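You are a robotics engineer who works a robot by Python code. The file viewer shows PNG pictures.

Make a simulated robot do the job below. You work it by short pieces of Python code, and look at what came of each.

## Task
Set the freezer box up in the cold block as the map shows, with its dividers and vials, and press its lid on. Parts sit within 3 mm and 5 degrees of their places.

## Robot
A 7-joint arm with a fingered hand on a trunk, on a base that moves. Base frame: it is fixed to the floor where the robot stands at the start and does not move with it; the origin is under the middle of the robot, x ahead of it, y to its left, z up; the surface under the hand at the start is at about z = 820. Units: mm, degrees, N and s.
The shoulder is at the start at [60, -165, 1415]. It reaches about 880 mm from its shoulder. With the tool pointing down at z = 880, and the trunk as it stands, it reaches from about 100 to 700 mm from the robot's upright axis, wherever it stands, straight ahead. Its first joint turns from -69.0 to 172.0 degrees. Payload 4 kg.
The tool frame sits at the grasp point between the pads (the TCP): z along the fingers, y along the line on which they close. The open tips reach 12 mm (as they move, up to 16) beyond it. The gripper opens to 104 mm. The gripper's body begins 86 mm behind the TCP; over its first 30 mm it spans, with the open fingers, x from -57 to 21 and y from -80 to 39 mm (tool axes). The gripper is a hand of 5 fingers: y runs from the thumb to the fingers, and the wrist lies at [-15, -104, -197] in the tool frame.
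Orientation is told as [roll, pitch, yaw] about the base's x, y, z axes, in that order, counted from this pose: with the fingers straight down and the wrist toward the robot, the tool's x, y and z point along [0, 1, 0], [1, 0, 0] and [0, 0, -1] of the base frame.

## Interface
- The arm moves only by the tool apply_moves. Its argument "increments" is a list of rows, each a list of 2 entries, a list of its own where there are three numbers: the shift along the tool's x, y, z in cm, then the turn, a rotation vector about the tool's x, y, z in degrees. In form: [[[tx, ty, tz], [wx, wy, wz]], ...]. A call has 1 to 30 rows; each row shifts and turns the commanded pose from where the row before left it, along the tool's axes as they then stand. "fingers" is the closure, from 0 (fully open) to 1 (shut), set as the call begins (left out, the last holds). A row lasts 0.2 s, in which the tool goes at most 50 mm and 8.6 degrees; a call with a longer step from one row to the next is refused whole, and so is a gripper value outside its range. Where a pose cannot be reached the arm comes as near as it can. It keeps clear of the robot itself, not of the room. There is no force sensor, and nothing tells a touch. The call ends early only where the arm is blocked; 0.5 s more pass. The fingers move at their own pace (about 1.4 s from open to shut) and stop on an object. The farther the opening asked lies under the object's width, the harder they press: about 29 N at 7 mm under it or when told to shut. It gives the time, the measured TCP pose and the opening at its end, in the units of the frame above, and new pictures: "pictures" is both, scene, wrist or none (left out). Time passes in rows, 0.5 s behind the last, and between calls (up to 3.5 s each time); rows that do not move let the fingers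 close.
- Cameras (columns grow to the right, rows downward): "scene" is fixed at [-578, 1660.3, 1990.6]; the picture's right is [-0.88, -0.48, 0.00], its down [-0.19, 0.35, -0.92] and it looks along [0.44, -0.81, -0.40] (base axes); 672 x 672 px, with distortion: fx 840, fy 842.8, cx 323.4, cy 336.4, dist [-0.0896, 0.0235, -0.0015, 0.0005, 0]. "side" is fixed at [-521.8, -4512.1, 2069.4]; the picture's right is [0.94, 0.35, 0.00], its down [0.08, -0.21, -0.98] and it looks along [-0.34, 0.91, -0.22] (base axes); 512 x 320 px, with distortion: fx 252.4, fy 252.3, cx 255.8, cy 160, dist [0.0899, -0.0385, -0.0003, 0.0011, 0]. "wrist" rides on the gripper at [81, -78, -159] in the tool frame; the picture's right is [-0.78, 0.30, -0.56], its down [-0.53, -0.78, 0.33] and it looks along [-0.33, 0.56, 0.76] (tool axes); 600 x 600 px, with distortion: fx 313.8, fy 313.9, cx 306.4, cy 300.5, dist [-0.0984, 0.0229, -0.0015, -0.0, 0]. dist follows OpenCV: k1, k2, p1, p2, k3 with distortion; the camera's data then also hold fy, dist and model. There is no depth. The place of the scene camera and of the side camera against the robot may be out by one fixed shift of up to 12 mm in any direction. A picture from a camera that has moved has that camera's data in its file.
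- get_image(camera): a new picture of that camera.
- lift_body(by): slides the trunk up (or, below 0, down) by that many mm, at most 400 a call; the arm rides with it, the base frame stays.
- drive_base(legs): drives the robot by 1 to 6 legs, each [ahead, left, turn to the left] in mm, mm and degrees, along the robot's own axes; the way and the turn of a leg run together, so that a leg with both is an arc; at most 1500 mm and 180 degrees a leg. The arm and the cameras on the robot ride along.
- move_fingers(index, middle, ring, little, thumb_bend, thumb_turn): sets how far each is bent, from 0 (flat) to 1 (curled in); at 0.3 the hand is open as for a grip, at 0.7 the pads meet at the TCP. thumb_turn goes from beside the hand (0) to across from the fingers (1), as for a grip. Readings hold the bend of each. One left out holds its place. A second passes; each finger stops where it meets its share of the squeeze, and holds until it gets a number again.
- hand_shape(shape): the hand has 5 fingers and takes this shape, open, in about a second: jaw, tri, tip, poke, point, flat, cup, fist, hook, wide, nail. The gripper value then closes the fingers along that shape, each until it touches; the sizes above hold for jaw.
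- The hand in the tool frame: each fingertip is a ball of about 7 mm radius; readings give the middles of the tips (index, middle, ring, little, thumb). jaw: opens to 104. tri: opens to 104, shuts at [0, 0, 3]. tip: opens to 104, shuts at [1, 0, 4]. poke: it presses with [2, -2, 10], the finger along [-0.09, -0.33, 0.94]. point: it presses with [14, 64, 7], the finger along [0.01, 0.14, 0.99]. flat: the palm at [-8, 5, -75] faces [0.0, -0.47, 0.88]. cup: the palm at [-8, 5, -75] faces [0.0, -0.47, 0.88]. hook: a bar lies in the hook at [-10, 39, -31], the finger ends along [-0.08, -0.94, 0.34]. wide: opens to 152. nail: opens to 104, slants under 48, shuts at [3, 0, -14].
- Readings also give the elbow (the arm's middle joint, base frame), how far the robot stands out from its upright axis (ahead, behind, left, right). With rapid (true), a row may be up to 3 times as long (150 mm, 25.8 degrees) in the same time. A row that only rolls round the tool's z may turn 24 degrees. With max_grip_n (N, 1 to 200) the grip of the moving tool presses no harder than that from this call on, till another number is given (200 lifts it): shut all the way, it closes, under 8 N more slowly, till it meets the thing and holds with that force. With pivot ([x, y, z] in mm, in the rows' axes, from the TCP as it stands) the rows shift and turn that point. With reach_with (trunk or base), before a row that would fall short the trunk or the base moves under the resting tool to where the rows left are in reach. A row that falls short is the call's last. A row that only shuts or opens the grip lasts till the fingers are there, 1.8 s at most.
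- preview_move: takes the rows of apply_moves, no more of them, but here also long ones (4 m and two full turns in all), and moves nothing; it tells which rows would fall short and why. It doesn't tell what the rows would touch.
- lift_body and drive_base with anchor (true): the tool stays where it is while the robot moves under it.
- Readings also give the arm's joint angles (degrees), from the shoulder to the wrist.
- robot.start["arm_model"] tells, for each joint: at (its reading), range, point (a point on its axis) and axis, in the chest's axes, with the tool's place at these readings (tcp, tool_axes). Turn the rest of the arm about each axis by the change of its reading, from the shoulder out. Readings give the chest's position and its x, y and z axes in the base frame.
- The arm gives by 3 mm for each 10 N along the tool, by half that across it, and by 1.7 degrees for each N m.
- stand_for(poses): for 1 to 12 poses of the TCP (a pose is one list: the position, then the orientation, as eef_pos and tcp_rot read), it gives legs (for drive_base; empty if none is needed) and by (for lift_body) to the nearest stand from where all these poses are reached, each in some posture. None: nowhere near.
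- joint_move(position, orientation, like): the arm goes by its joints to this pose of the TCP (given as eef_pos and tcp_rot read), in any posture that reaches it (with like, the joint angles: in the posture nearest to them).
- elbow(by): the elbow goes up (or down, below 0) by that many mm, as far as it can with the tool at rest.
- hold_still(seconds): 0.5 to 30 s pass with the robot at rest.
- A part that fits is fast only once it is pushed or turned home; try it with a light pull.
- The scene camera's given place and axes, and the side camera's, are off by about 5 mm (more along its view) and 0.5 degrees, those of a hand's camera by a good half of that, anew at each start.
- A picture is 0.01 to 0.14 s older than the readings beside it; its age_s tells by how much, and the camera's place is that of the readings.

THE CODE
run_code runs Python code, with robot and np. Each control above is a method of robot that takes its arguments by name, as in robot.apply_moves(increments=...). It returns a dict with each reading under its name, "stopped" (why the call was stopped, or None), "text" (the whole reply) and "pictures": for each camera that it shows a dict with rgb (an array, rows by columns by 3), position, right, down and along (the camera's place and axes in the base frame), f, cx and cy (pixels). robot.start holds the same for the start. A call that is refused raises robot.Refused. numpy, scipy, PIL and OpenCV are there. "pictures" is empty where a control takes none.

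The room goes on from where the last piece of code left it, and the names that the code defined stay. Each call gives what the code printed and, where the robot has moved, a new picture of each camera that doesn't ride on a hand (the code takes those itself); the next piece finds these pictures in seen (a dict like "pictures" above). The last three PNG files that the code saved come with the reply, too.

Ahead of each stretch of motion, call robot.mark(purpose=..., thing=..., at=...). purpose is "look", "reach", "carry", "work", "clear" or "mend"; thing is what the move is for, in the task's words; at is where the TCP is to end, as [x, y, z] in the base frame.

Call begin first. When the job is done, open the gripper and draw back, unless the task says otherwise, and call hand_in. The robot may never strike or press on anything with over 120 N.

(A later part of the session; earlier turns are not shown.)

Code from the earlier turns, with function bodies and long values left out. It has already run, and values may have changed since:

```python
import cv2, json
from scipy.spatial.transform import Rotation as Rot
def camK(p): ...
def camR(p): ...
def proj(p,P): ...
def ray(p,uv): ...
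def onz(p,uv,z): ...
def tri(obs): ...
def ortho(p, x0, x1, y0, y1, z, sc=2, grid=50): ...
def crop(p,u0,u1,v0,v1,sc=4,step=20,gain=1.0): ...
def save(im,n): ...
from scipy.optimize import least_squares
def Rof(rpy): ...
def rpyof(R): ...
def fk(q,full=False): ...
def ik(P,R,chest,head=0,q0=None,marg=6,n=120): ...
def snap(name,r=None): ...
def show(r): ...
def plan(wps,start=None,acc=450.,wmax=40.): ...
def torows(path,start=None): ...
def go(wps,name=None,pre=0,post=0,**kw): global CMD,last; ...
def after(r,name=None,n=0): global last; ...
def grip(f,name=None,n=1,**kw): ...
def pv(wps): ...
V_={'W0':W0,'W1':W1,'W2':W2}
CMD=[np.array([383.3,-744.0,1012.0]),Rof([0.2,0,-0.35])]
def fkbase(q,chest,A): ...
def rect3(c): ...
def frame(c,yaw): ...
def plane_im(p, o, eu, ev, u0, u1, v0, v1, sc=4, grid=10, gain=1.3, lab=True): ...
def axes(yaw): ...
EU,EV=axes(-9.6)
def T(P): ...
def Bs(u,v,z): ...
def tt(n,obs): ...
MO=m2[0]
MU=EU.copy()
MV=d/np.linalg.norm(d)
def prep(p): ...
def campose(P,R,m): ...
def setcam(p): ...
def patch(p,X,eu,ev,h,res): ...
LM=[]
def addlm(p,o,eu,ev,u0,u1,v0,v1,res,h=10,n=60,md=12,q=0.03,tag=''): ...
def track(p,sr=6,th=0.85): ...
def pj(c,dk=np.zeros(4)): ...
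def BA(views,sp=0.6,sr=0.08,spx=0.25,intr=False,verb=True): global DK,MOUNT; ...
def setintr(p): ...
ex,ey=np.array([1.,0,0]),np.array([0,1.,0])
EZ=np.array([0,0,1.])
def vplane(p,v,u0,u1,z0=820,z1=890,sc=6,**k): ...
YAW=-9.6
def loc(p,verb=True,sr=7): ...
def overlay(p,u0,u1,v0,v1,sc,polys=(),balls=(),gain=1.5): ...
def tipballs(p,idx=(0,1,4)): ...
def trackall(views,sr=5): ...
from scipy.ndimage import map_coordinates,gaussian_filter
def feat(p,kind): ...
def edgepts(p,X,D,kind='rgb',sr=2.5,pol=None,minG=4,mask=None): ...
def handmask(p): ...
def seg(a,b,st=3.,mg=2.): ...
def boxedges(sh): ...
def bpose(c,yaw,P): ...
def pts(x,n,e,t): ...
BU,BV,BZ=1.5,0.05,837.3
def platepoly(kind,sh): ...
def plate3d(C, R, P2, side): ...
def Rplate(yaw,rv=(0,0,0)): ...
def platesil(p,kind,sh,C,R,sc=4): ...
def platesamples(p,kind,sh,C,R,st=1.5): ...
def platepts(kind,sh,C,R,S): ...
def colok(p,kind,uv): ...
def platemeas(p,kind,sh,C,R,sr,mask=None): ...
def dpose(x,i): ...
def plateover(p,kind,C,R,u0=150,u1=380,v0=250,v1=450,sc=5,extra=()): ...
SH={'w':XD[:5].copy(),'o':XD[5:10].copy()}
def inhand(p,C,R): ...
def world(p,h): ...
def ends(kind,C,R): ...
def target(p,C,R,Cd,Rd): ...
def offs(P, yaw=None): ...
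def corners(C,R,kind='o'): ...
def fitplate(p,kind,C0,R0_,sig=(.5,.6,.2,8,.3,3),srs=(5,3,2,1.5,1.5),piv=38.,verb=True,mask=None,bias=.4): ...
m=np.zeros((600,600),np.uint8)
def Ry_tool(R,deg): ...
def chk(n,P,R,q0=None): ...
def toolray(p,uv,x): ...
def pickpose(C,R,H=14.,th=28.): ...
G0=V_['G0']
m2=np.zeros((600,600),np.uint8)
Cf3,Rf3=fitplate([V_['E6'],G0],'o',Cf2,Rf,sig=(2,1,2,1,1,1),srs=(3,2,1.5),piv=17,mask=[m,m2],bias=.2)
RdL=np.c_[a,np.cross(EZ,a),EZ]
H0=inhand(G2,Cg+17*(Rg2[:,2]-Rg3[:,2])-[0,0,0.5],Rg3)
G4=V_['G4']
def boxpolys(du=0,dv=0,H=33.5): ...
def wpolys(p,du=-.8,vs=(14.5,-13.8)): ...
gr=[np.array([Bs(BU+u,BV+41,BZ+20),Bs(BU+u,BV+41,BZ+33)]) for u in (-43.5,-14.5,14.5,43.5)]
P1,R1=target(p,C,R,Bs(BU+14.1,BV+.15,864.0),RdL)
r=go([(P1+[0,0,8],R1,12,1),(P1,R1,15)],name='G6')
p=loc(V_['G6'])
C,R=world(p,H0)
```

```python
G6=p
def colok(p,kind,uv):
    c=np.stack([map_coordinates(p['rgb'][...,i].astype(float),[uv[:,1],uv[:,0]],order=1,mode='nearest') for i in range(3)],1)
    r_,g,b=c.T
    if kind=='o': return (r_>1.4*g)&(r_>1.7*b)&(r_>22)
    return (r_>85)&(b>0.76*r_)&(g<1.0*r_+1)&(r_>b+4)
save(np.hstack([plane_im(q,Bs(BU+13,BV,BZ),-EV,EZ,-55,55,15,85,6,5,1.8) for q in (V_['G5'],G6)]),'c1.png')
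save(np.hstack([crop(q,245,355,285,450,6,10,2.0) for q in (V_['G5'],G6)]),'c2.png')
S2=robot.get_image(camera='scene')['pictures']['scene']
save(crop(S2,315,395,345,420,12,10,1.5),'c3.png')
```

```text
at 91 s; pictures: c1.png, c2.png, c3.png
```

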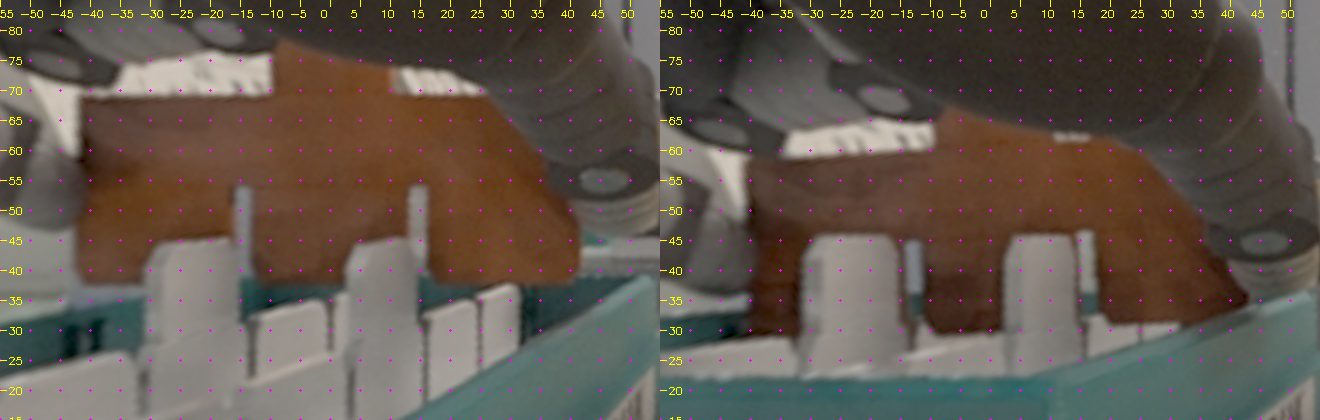

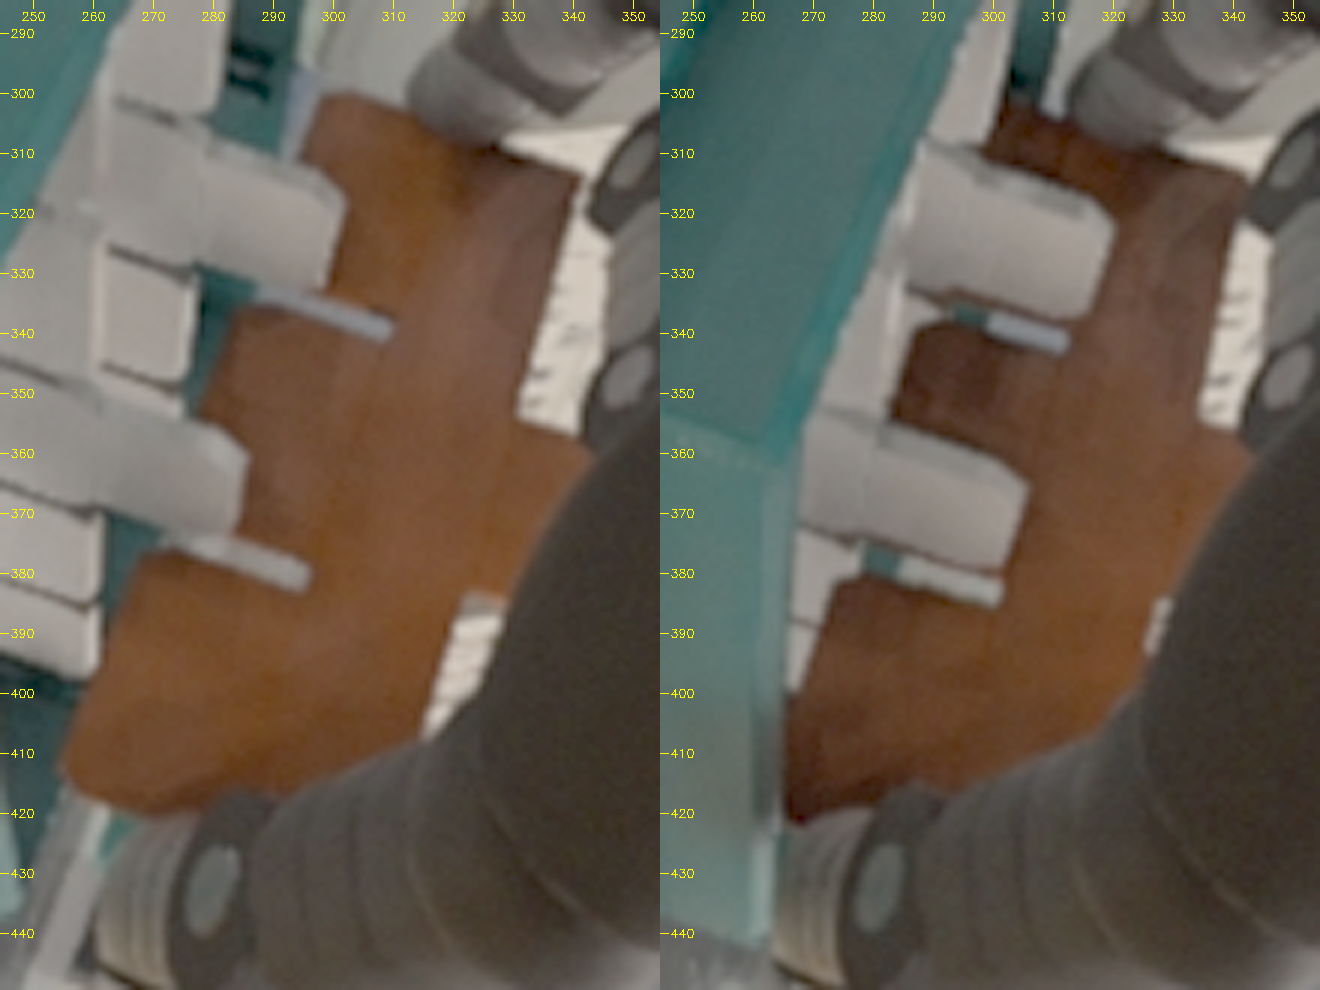

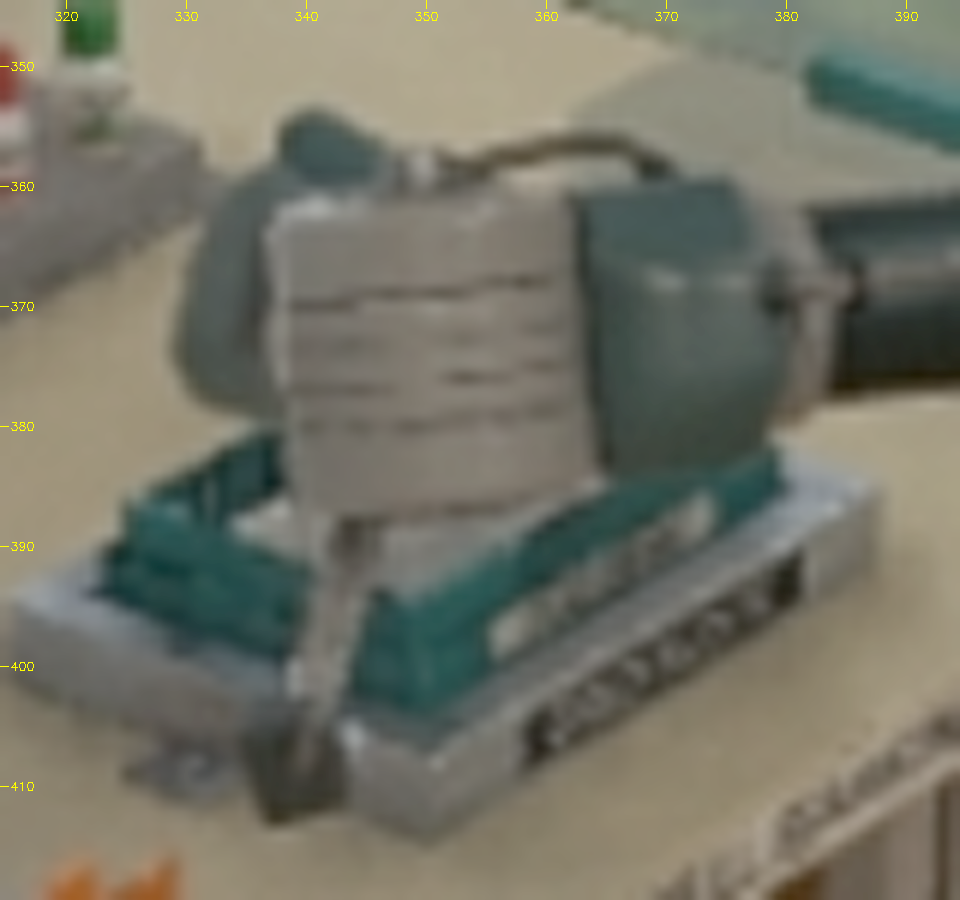

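```python
SH['o'][0]=41.8
mk=np.zeros((600,600),np.uint8)
for pl in ([(286,305),(322,316),(318,340),(285,335)],[(265,350),(308,362),(303,380),(265,376)],[(255,400),(268,400),(268,425),(255,425)],[(268,421),(290,413),(322,400),(328,380),(345,355),(400,355),(400,470),(260,470)],[(311,285),(330,285),(330,311),(311,311)],[(290,290),(303,290),(303,315),(290,315)]):
    cv2.fillPoly(mk,[np.array(pl)],1)
for q,ms in ((V_['G4'],None),(V_['G5'],None),(G6,mk)):
    C,R=fitplate(q,'o',*world(q,H0),sig=(2,.25,4,.5,4,.3),srs=(6,4,3,2,1.5),piv=15,bias=.2,mask=ms); print(ends('o',C,R)-[0,0,BZ])
save(plateover(G6,'o',C,R,240,360,280,450,6,extra=boxpolys(H=34.3)),'c1.png')
save(np.hstack([plane_im(G4,Bs(BU+u,BV,BZ),-EV,EZ,-50,50,20,45,6,5,1.8) for u in (-73,73)]),'c2.png')
save(plane_im(V_['G2'],Bs(BU,BV,BZ+33),EU,EV,-10,50,-52,-30,16,5,1.8),'c3.png')
```

```text
plate n 78 rms 0.43 d [ 0.01 -0.02 -0.37  0.15  0.28  0.14 -0.29] sd [0.15 0.24 0.07 0.49 0.14 0.26 0.1 ]
[[ 15.35 -40.94  54.75]
 [ 15.33   0.86  54.58]
 [ 15.3   42.66  54.41]
 [ 15.31   0.99  86.58]]
  plate n 57 rms 0.47 d [-0.16  0.03 -0.33  0.17  0.35  0.12 -0.16] sd [0.16 0.24 0.1  0.49 0.18 0.27 0.11]
[[ 13.36 -41.99  37.7 ]
 [ 13.35  -0.19  37.52]
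 [ 13.34  41.61  37.34]
 [ 13.37  -0.05  69.52]]
  plate n 4 rms 0.25 d [-1.63 -0.01  0.15 -0.01  0.87  0.01 -0.01] sd [0.29 0.25 4.   0.5  0.99 0.3  0.2 ]
[[ 14.52 -43.92  27.47]
 [ 14.59  -2.12  26.88]
 [ 14.65  39.68  26.3 ]
 [ 14.53  -1.67  58.88]]
at 91 s; pictures: c1.png, c2.png, c3.png
```

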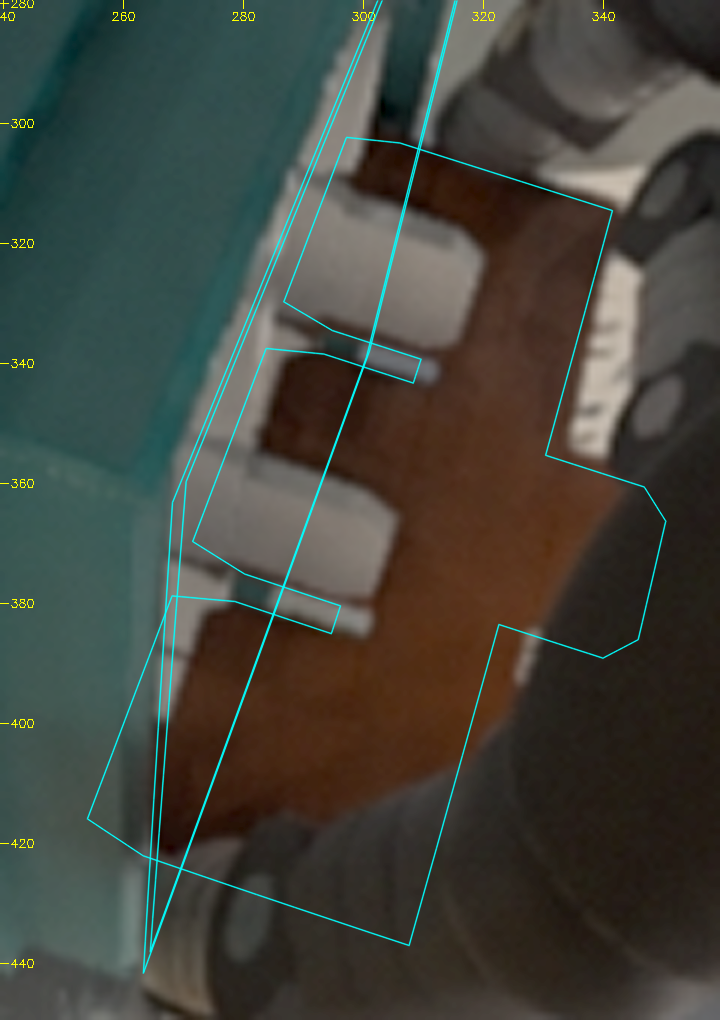

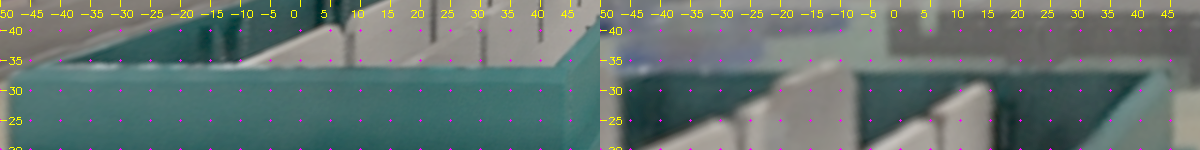

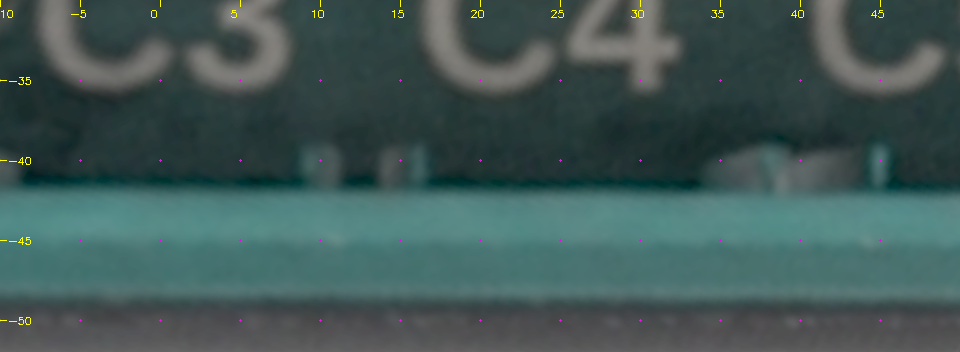

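```python
print(addlm(V_['G0'],Bs(0,0,BZ),EU,EV,-66,70,-38,-18,0.6,10,10,14,tag='boxf2'))
print(addlm(V_['E0'],Bs(0,0,BZ),EU,EV,-66,70,-38,-18,0.7,9,10,14,tag='boxf2'))
print(addlm(V_['E5'],Bs(0,-48.3,BZ),EU,EZ,-50,50,6,20,0.7,7,8,12,tag='label'))
print(addlm(V_['G0'],[0,0,0],ex,ey,-300,1200,-600,2500,4.5,12,40,16,tag='floor'))
print(addlm(V_['G0'],MO,MU,MV,-340,-100,-65,200,1.0,10,20,14,tag='map'))
print(addlm(V_['G0'],Bs(0,0,827),EU,EV,-290,-175,-100,-70,0.9,8,3,12,tag='holder'))
print(addlm(V_['G0'],Bs(0,0,845.5),EU,EV,-115,115,-75,-48,0.7,8,8,12,tag='block'))
late=('E0','E1','E4','E5','E6','F0','G0','G1','G2','G3','G4','G5','G6')
def trackall(views,sr=5):
    for p in views:
        track(p,sr)
        for i in list(p['obs']):
            t=LM[i]['tag'];n=p['name']
            if (t=='boxfloor' and n not in ('B5','D0','D1','D3')) or (t=='box0' and n not in ('W1','W2','B0','B1')) or (t in('boxf2','label') and n not in late): del p['obs'][i]
KEY=[V_[n] for n in ('W0','W1','W2','B0','B1','B3','B5','D0','D1','D3','D7','D9')+late]
trackall(KEY,5)
BA(KEY)
ims=[plane_im(V_[n],Bs(BU,BV,BZ+32),EU,EV,-50,50,-47,-34,12,5,1.8) for n in ('E0','E6','G0','G2','G3')]
save(np.vstack(ims),'c1.png')
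ims=[plane_im(V_[n],Bs(BU,BV+40.7,BZ),EU,EZ,-50,50,20,38,12,5,1.8) for n in ('B5','E0','E6','G0','G4')]
save(np.vstack(ims),'c2.png')
```

```text
6
5
8
40
19
3
3
W0 207 med 0.05 [-0.18  0.2  -0.19 -0.01 -0.11 -0.05] 
W1 73 med 0.05 [-0.02  0.11  0.48 -0.08  0.02  0.05] 
W2 32 med 0.04 [ 0.35  0.13  0.19 -0.03 -0.03  0.02] 
B0 168 med 0.05 [ 0.16 -0.53 -0.32 -0.02  0.02  0.03] [1.83 2.67 0.26]
B1 145 med 0.04 [ 0.26  0.32 -0.2   0.03  0.05 -0.02] [ 1.13  2.45 -0.37]
B3 140 med 0.05 [-0.22  0.1   0.24 -0.01 -0.05  0.06] [-1.33  1.48 -0.63]
B5 176 med 0.03 [-0.43 -0.55 -0.17  0.07  0.05  0.01] [-0.56  0.21  1.26]
D0 188 med 0.04 [-0.47 -0.28  1.18  0.   -0.01  0.02] [-1.25  1.65 -0.46]
D1 168 med 0.03 [ 0.19 -0.15  0.05 -0.02 -0.01 -0.03] [ 0.03  1.7  -0.56]
D3 151 med 0.03 [ 0.61  0.08  0.    0.02 -0.    0.06] [-1.31  0.83  1.02]
D7 130 med 0.02 [ 0.84 -0.19 -0.    0.   -0.05 -0.01] [-0.49  1.19  0.39]
D9 170 med 0.03 [ 0.34  0.31 -0.51  0.05  0.05 -0.01] [-0.54  0.66 -1.17]
E0 180 med 0.03 [-0.12  0.41 -0.56  0.02  0.05  0.03] [-0.07  0.83  1.16]
E1 217 med 0.03 [-0.23 -0.32  0.32  0.03  0.03  0.05] [-1.06  1.39  0.06]
E4 226 med 0.04 [ 0.25  0.05  0.31  0.   -0.01  0.04] [-0.38  1.76  0.27]
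E5 104 med 0.06 [-0.29 -0.14  0.12  0.09 -0.   -0.01] [0.84 2.4  0.18]
E6 103 med 0.06 [-0.31 -0.13  0.22  0.08 -0.01 -0.02] [0.83 2.36 0.35]
F0 217 med 0.03 [-0.66  0.12 -0.39 -0.01 -0.01  0.  ] [-1.07  1.13 -0.22]
G0 99 med 0.07 [ 0.27  0.54 -0.03 -0.04 -0.02 -0.04] [ 0.44  0.18 -0.89]
G1 64 med 0.1 [ 0.21  0.45  0.34 -0.01 -0.03  0.02] [ 0.51  1.11 -0.35]
G2 61 med 0.06 [-0.21 -0.17 -0.61 -0.04  0.02 -0.07] [ 1.27  0.41 -0.2 ]
G3 88 med 0.07 [-0.19 -0.2  -0.49 -0.06  0.06  0.01] [ 0.95  1.45 -0.69]
G4 134 med 0.06 [-0.47  0.36  0.07 -0.03  0.01  0.01] [-0.02  0.96 -0.46]
G5 132 med 0.04 [ 0.62 -0.46 -0.23 -0.04  0.02 -0.06] [0.41 1.76 0.37]
G6 134 med 0.04 [-0.22  0.18  0.03 -0.04 -0.02 -0.15] [-0.21  1.37  0.42]
mount [ 1.31 -0.4   1.3   0.19 -0.05  0.07] +- [0.27 0.34 0.35 0.03 0.03 0.03] dk [ 0. -0. -0.  0.] cost 1327.294565479107 3507
at 91 s; pictures: c1.png, c2.png
```

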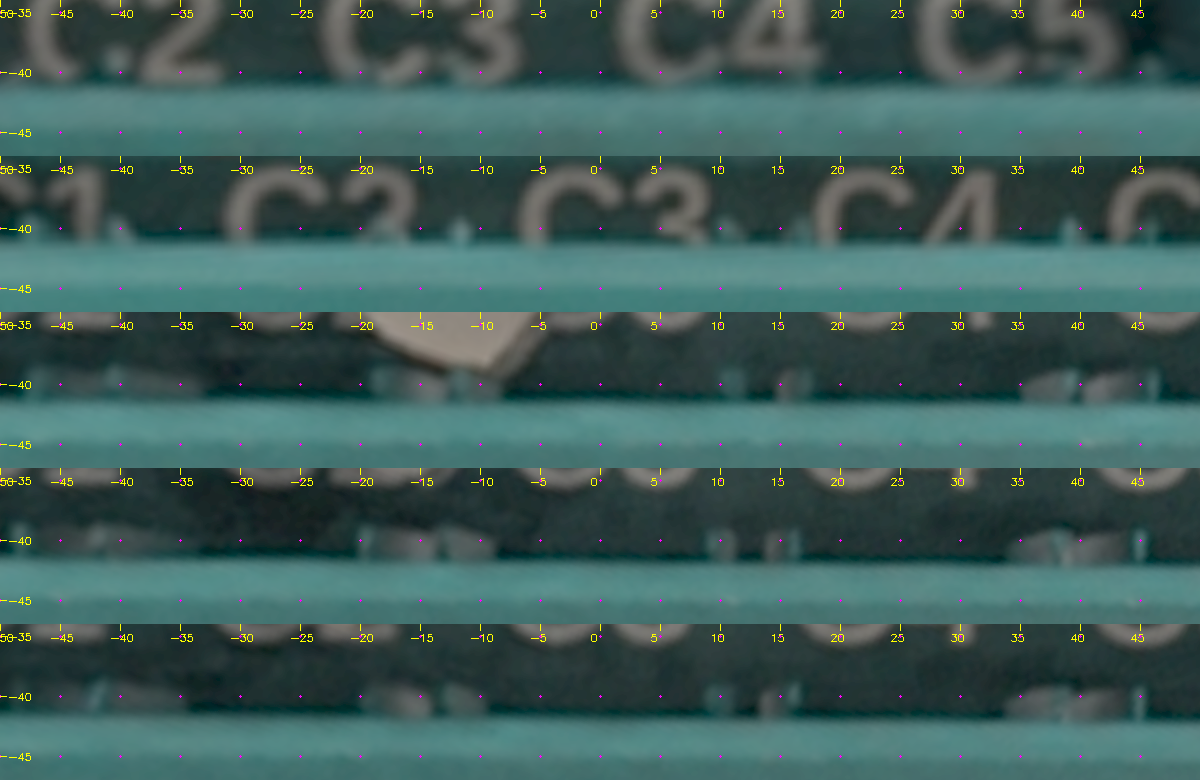

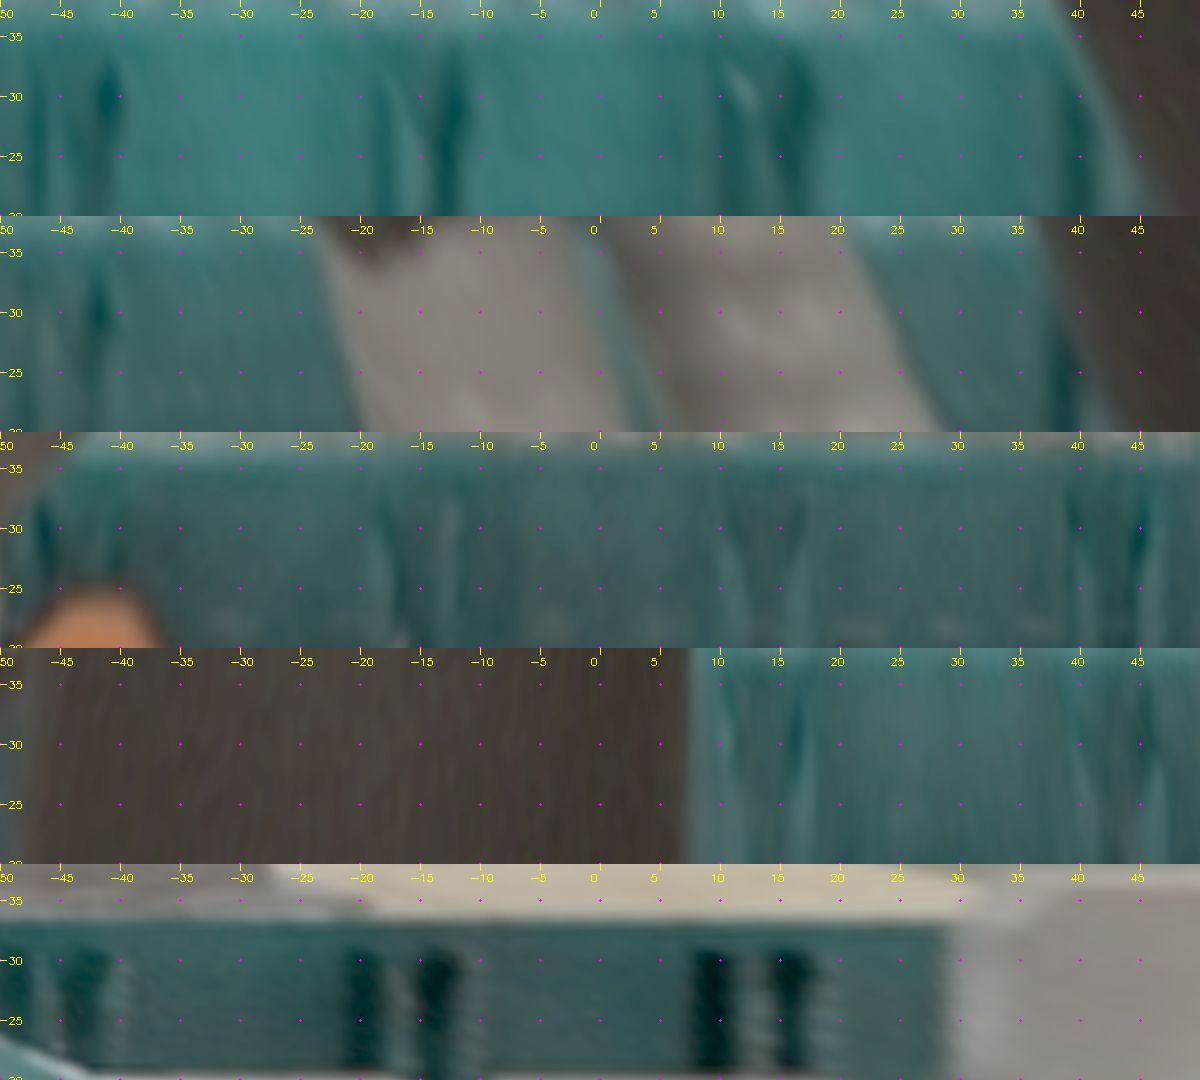

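```python
z=[l['X'][2] for l in LM if l['tag'] in('boxfloor','boxf2') and l.get('n',0)>=3]; print('floor z',np.round(z,1))
BZ=836.4
Cf4,Rf4=fitplate([V_['E6'],V_['G0'],V_['G1']],'o',Cf3-[0,0,1.3],Rf3,sig=(2,.4,2,.5,1,1),srs=(3,2,1.5),piv=17,mask=[m,m2,None],bias=.2); print(corners(Cf4,Rf4)-[0,0,BZ])
Cg,Rg2=fitplate(V_['G2'],'o',Cf4,Rf4,sig=(2,.2,2,.2,3,.3),srs=(4,3,2,1.5),piv=17,bias=.2); print(corners(Cg,Rg2)-[0,0,BZ])
H0=inhand(V_['G2'],Cg,Rg2)
for n_ in ('G4','G5'):
    q=V_[n_];C,R=fitplate(q,'o',*world(q,H0),sig=(2,.2,4,.3,4,.3),srs=(3,2,1.5),piv=15,bias=.2); print(ends('o',C,R)-[0,0,BZ])
C,R=world(G6,H0); sg=np.sign(R[:,0]@EV)
R=Rot.from_rotvec(np.radians(2.6)*(-EU)).as_matrix()@R; C=C+[0,0,3.2]-1.3*EV
print(ends('o',C,R)-[0,0,BZ])
C,R=fitplate(G6,'o',C,R,sig=(2,.2,2,.4,2,.3),srs=(3,2,1.5),piv=15,bias=.2,mask=mk); print(ends('o',C,R)-[0,0,BZ])
save(plateover(G6,'o',C,R,240,360,280,450,6,extra=boxpolys(-1.5,.3,H=34)),'c1.png')
for v in (14.5,-14.3):
    for n_ in ('G0','G3'):
        C_,R_=fitplate(V_[n_],'w',Bs(BU-1,BV+v,BZ),Rplate(YAW-.04),sig=(1.5,1,.3,1,.2,.5),srs=(3,2,1.5),piv=20,verb=False); print(n_,ends('w',C_,R_).ravel())
```

```text
floor z [836.4 821.1 862.2 809.7 827.4 843.3]
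  plate n 290 rms 0.35 d [ 0.22  0.34  0.05  0.2  -0.03 -0.64  0.23] sd [0.11 0.22 0.04 0.37 0.08 0.21 0.05]
[[-31.01 -33.88  34.17]
 [ -9.98 -10.43  34.12]
 [-93.24  21.94  34.74]
 [-72.21  45.39  34.69]
 [-31.74  27.9   34.38]]
  plate n 107 rms 0.51 d [ 0.37  0.07  0.16  0.02 -0.13 -0.01  0.26] sd [0.14 0.19 0.05 0.2  0.11 0.24 0.08]
[[-31.27 -33.56  34.26]
 [-10.18 -10.16  34.19]
 [-93.37  22.4   34.81]
 [-72.29  45.8   34.74]
 [-31.86  28.22  34.44]]
  plate n 78 rms 0.43 d [-0.03 -0.01 -0.36  0.06  0.29  0.17 -0.3 ] sd [0.13 0.19 0.07 0.3  0.14 0.26 0.1 ]
[[ 15.12 -40.89  54.71]
 [ 15.27   0.91  54.53]
 [ 15.42  42.71  54.34]
 [ 15.34   1.05  86.53]]
  plate n 58 rms 0.52 d [-0.21  0.02 -0.31  0.06  0.36  0.12 -0.17] sd [0.14 0.2  0.1  0.3  0.18 0.27 0.11]
[[ 12.97 -41.6   37.86]
 [ 13.18   0.2   37.66]
 [ 13.39  42.    37.45]
 [ 13.28   0.36  69.66]]
[[ 14.12 -42.99  31.95]
 [ 14.41  -1.23  30.08]
 [ 14.7   40.52  28.21]
 [ 14.49   0.2   62.05]]
  plate n 7 rms 0.54 d [-0.9  -0.   -0.78  0.01 -0.58 -0.   -0.  ] sd [0.29 0.2  0.5  0.4  1.04 0.3  0.2 ]
[[ 14.11 -43.79  30.79]
 [ 14.4   -2.02  29.34]
 [ 14.69  39.76  27.89]
 [ 14.48  -0.91  61.32]]
G0 [-72.22  15.08 836.44  -1.55  15.27 836.32  69.13  15.46 836.19  -1.49  14.86 868.31]
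G3 [-72.82  15.54 836.5   -2.15  15.33 836.32  68.53  15.11 836.13  -2.07  14.73 868.31]
G0 [-71.96 -13.94 836.37  -1.29 -14.04 836.26  69.38 -14.14 836.15  -1.24 -13.77 868.26]
G3 [-71.99 -13.51 836.34  -1.32 -13.92 836.3   69.36 -14.33 836.27  -1.3  -14.17 868.3 ]
at 91 s; pictures: c1.png
```

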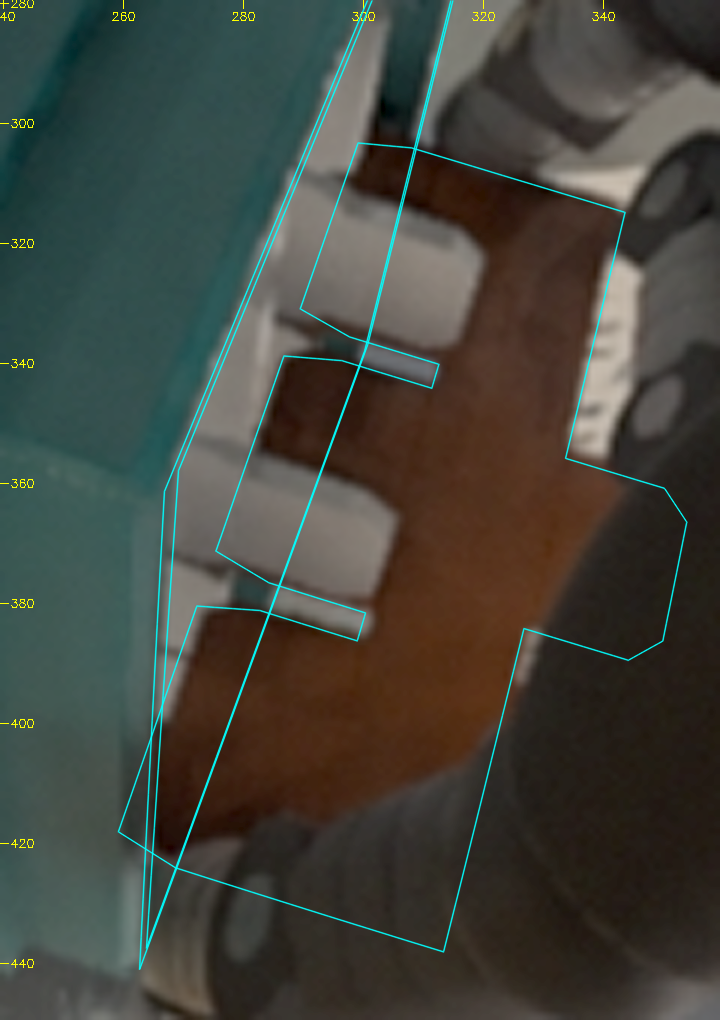

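```python
for l in LM:
    if l['tag'] in('boxf2','label'): l['on']=False
G5=V_['G5']
C5,R5=fitplate(G5,'o',*world(G5,H0),sig=(2,.2,4,.3,4,.3),srs=(3,2,1.5),piv=15,bias=.2,verb=False); H5=inhand(G5,C5,R5)
def onplate(p,H,uv):
    C,R=world(p,H); n=R[:,1]*np.sign((p['position']-C)@R[:,1]); d=ray(p,uv); t=((C+1.2*n-p['position'])@n)/(d@n); X=p['position']+d*t[:,None]; return ((X-C)@R)[:,[0,2]]
A=onplate(G5,H5,[(309.7,339.7),(296,381),(330.7,354.2),(322,383)]);B=onplate(G6,H5,[(312.5,341.3),(301.5,383.8),(334.2,355.8),(327.3,384)]); print(A,B-A)
def f(x): 
    c,s_=np.cos(x[2]),np.sin(x[2]); return (A@np.array([[c,s_],[-s_,c]])+x[:2]-B).ravel()
x=least_squares(f,np.zeros(3)).x; print(x[:2],np.degrees(x[2]),f(x))
C,R=world(G6,H5); C=C+x[0]*R[:,0]+x[1]*R[:,2]; R=R@Rot.from_rotvec([0,-x[2],0]).as_matrix()
print(ends('o',C,R)-[0,0,BZ]); H6=inhand(G6,C,R)
for i in (0,4): print('tip',R.T@(G6['P']+G6['R']@G6['tips'][i]-C),T(G6['P']+G6['R']@G6['tips'][i])-[BU,BV,BZ])
save(plateover(G6,'o',C,R,240,360,280,450,6,extra=boxpolys(-1.5,.3,H=34)),'c1.png')
save(plane_im(G0,Cf4+1.2*Rf4[:,1],-Rf4[:,0],Rf4[:,2],-50,50,-6,50,12,5),'c2.png')
```

```text
[[ 14.32  16.39]
 [-14.82  16.53]
 [  9.26  31.87]
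 [-10.77  31.62]] [[-0.45  2.03]
 [-0.54  3.61]
 [-0.29  2.4 ]
 [ 0.47  3.21]]
[-1.33  2.81] -2.6873370626280195 [-0.13  0.1  -0.   -0.12  0.44 -0.05 -0.31  0.08]
[[ 14.19 -43.29  31.58]
 [ 14.38  -1.55  29.38]
 [ 14.57  40.19  27.19]
 [ 14.5    0.13  61.34]]
tip [47.67  0.68 15.12] [13.97 46.85 41.98]
tip [-45.85  -0.83  11.39] [ 15.05 -46.75  43.16]
at 91 s; pictures: c1.png, c2.png
```

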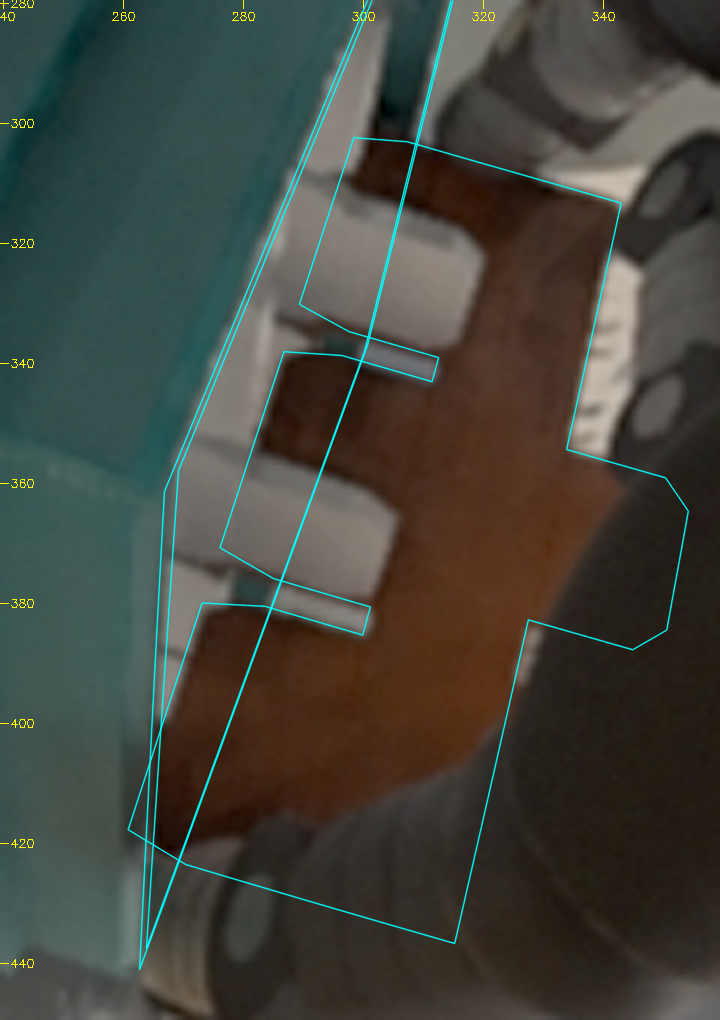

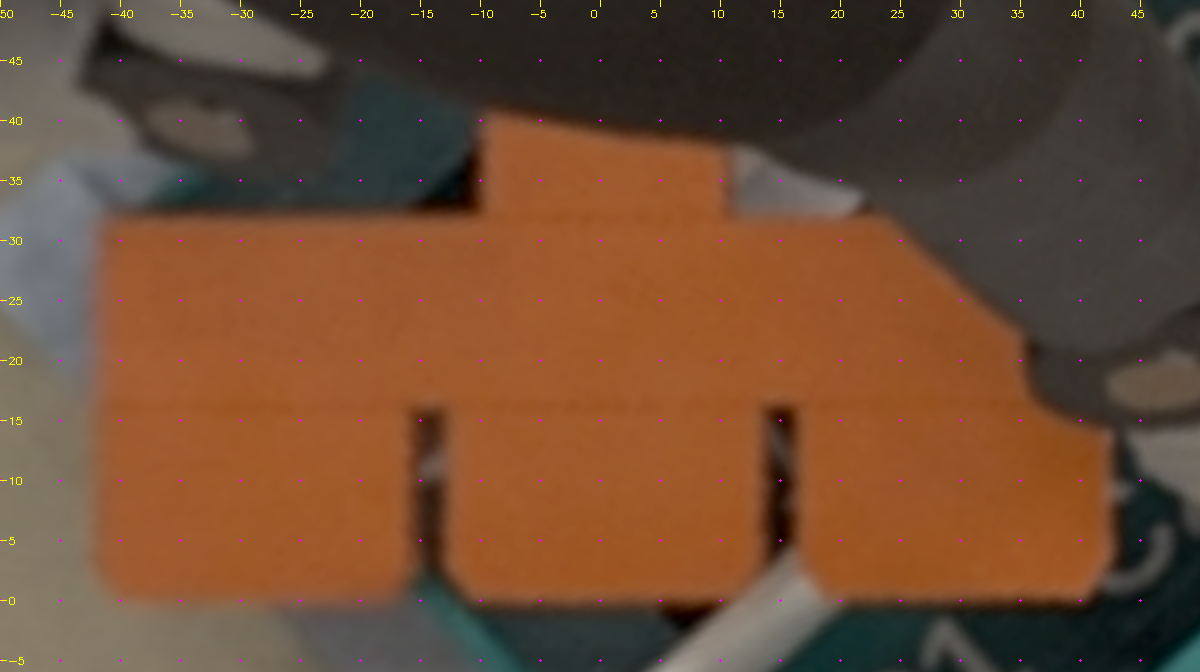

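```python
for n_ in ('G3','G4','G5','G6'): loc(V_[n_])
save(np.vstack([plane_im(V_[n_],Bs(BU-74.7,BV,BZ),-EV,EZ,-55,55,15,38,11,5,1.8) for n_ in ('G4','G5','G6')]),'c1.png')
save(np.vstack([plane_im(V_[n_],Bs(BU,BV-48,BZ),EU,EZ,-85,85,5,38,7,5,1.8) for n_ in ('E5','G4','G5','G6')]),'c2.png')
```

```text
loc G3 77 med 0.05 d [-0.18 -0.18 -0.49 -0.07  0.06  0.01] sd [0.08 0.06 0.08] TCP [-52.65   6.69 891.91] [28.19 -1.41 38.33] off [ 0.96  1.47 -0.68]
  loc G4 134 med 0.06 d [-0.48  0.36  0.06 -0.03  0.01  0.01] sd [0.06 0.13 0.11] TCP [ 13.31   1.29 908.18] [-61.82  -0.1   -8.95] off [-0.03  0.96 -0.47]
  loc G5 131 med 0.05 d [ 0.35 -0.54 -0.29 -0.03  0.01 -0.02] sd [0.13 0.18 0.16] TCP [ 11.39   0.53 891.22] [-61.77  -0.14  -8.95] off [0.14 1.67 0.3 ]
  loc G6 132 med 0.04 d [-0.24  0.14 -0.02 -0.04 -0.02 -0.14] sd [0.07 0.17 0.11] TCP [ 12.5    0.35 880.15] [-61.74  -0.1   -8.96] off [-0.23  1.33  0.37]
at 91 s; pictures: c1.png, c2.png
```

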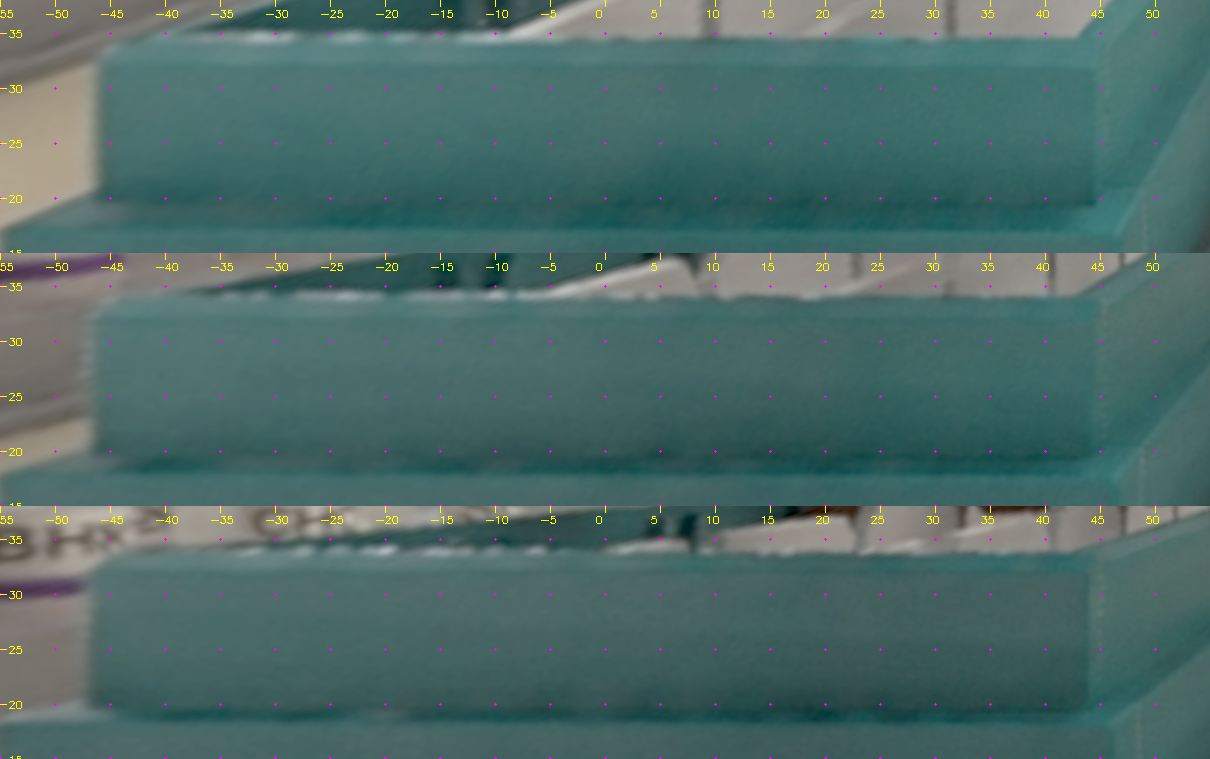

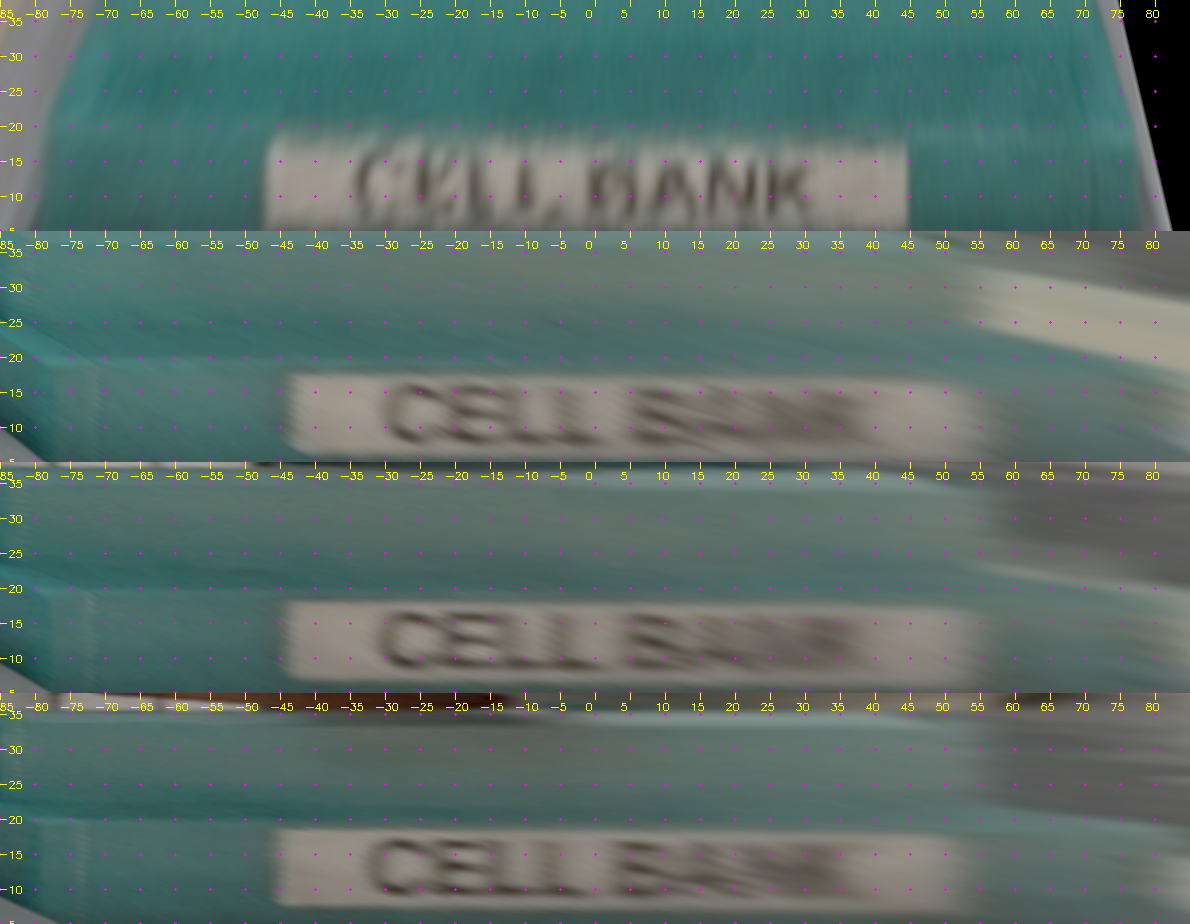

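```python
def platepoly(kind,sh):
    L,H,tw,th,t=sh
    if kind=='w':
        half=[(0,0),(L,0),(L,H-3),(L-2,H),(46.8,H),(45,H-3),(45,15.8),(42,15.8),(42,H-3),(40.2,H),(17.8,H),(16,H-3),(16,15.8),(13,15.8),(13,H-3),(11.2,H),(tw,H),(tw,H+th-3),(tw-3,H+th),(0,H+th)]
    else:
        half=[(0,0),(11.2,0),(13,3),(13,16.2),(16,16.2),(16,3),(17.8,0),(L-1.8,0),(L,3),(L,H),(tw,H),(tw,H+th-3),(tw-3,H+th),(0,H+th)]
    return np.array(half[1:-1]+[(-a,b) for a,b in half[::-1][1:-1]],float)
SH['o']=np.array([41.9,31.9,9.9,14,2.4])
# reference fit of the unslipped plate, same method
Cf5,Rf5=fitplate([V_['E6'],V_['G0'],V_['G1']],'o',Cf4,Rf4,sig=(2,.4,2,.5,1,1),srs=(3,2,1.5),piv=17,mask=[m,m2,None],bias=.2); print(corners(Cf5,Rf5)-[0,0,BZ])
Cg,Rg2=fitplate(V_['G2'],'o',Cf5,Rf5,sig=(2,.2,2,.2,3,.3),srs=(4,3,2,1.5),piv=17,bias=.2); H0=inhand(V_['G2'],Cg,Rg2)
for n_ in ('G3','G4','G5'):
    q=V_[n_];C,R=fitplate(q,'o',*world(q,H0),sig=(2,2,4,5,4,2),srs=(3,2,1.5),piv=15,bias=.3)
C,R=world(G6,H6); C=C+0.6*EV
BU2,BV2=-1.6,0.6
P1,R1=target(G6,C,R,Bs(BU+BU2+14.5,BV+BV2,BZ+38),RdL); print(P1-CMD[0],rpyof(R1))
r=go([(CMD[0]+[0,0,3],None,12,1),(P1,R1,15)],name='G7'); p=loc(V_['G7']); print(r['fingertips'])
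C,R=fitplate(p,'o',*world(p,H6),sig=(2,2,4,5,4,2),srs=(3,2,1.5),piv=15,bias=.3); print(ends('o',C,R)-[0,0,BZ])
save(plateover(p,'o',C,R,240,360,280,450,6,extra=boxpolys(BU2,BV2,H=34)),'c1.png')
```

```text
plate n 282 rms 0.29 d [ 0.02 -0.01 -0.17  0.14  0.03  0.13  0.01] sd [0.11 0.22 0.04 0.36 0.08 0.2  0.05]
[[-31.05 -34.05  34.1 ]
 [-10.02 -10.59  33.97]
 [-93.45  21.87  34.87]
 [-72.43  45.33  34.73]
 [-31.88  27.8   34.29]]
  plate n 100 rms 0.35 d [ 0.51  0.02  0.16  0.01 -0.15 -0.05  0.04] sd [0.13 0.19 0.05 0.2  0.11 0.24 0.07]
  plate n 105 rms 0.34 d [-0.55  0.9   0.06  2.12  0.11 -0.36 -0.18] sd [0.39 0.96 0.06 1.02 0.12 0.51 0.13]
  plate n 74 rms 0.17 d [-0.   -0.85 -0.38  4.1   0.31  0.75 -0.47] sd [0.4  0.97 0.08 1.24 0.15 0.62 0.13]
  plate n 58 rms 0.3 d [-0.22 -0.66 -0.39  3.14  0.35  0.86 -0.45] sd [0.42 1.05 0.1  1.32 0.19 0.71 0.15]
[1.05 1.42 8.7 ] [-61.62  -2.89  -8.8 ]
G7 rows 7 t 92.8 stop None cmd [ 423.13 -376.3   888.48] meas-cmd [-1.13  0.7  -0.48] [ 0.04  0.08 -0.3 ] grip 82.7
   !! ["joints allow a turn about the tool's z of: [50.0, -90.0]"]
  loc G7 134 med 0.05 d [ 0.49  0.43 -0.49 -0.   -0.06  0.  ] sd [0.06 0.17 0.11] TCP [ 11.46   1.25 888.28] [-61.64  -2.9   -8.99] off [-0.21  0.79 -0.2 ]
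[[-0.7, 45.2, 5.3], [-9.0, -1.7, -57.7], [-24.2, -6.2, -65.1], [-35.8, -6.3, -69.1], [-0.2, -47.4, 2.2]]
  plate n 49 rms 0.35 d [-0.17 -0.27 -1.13  2.54 -0.57  0.48 -0.36] sd [0.52 1.26 0.11 1.51 0.19 0.78 0.17]
[[ 13.07 -41.89  36.  ]
 [ 12.94   0.01  36.27]
 [ 12.8   41.91  36.54]
 [ 14.56  -0.19  68.23]]
at 93 s; pictures: scene, side, c1.png
```

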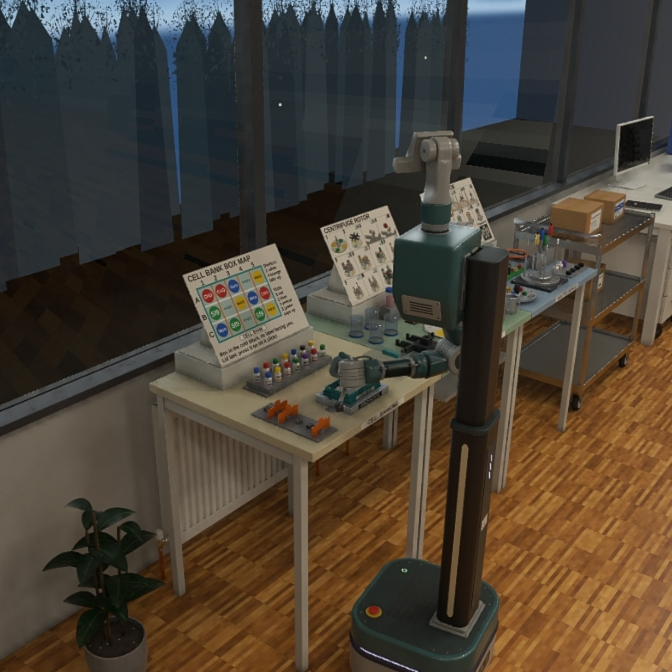

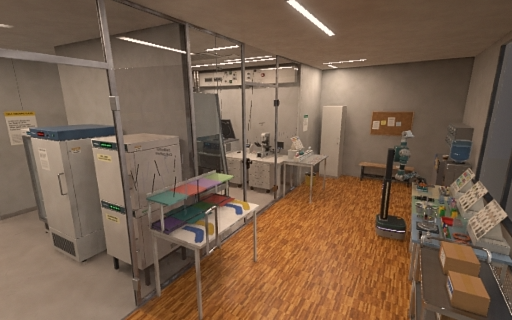

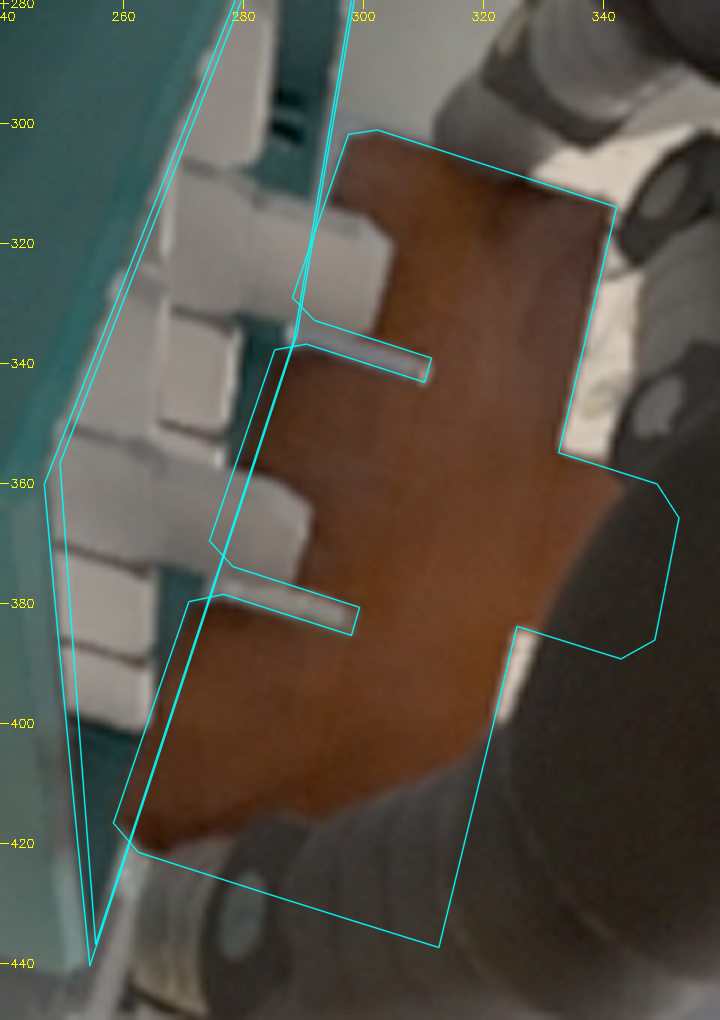

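```python
G7=p
ims=[]
for q,H in ((V_['G5'],H5),(G7,inhand(G7,C,R))):
    C_,R_=world(q,H); n=R_[:,1]*np.sign((q['position']-C_)@R_[:,1])
    ims.append(plane_im(q,C_+1.2*n,-R_[:,0],R_[:,2],-50,50,-6,42,12,4,2.0))
save(np.vstack(ims),'c1.png')
save(np.hstack([crop(q,245,355,285,450,6,10,2.0) for q in (V_['G5'],G7)]),'c2.png')
```

```text
at 93 s; pictures: c1.png, c2.png
```

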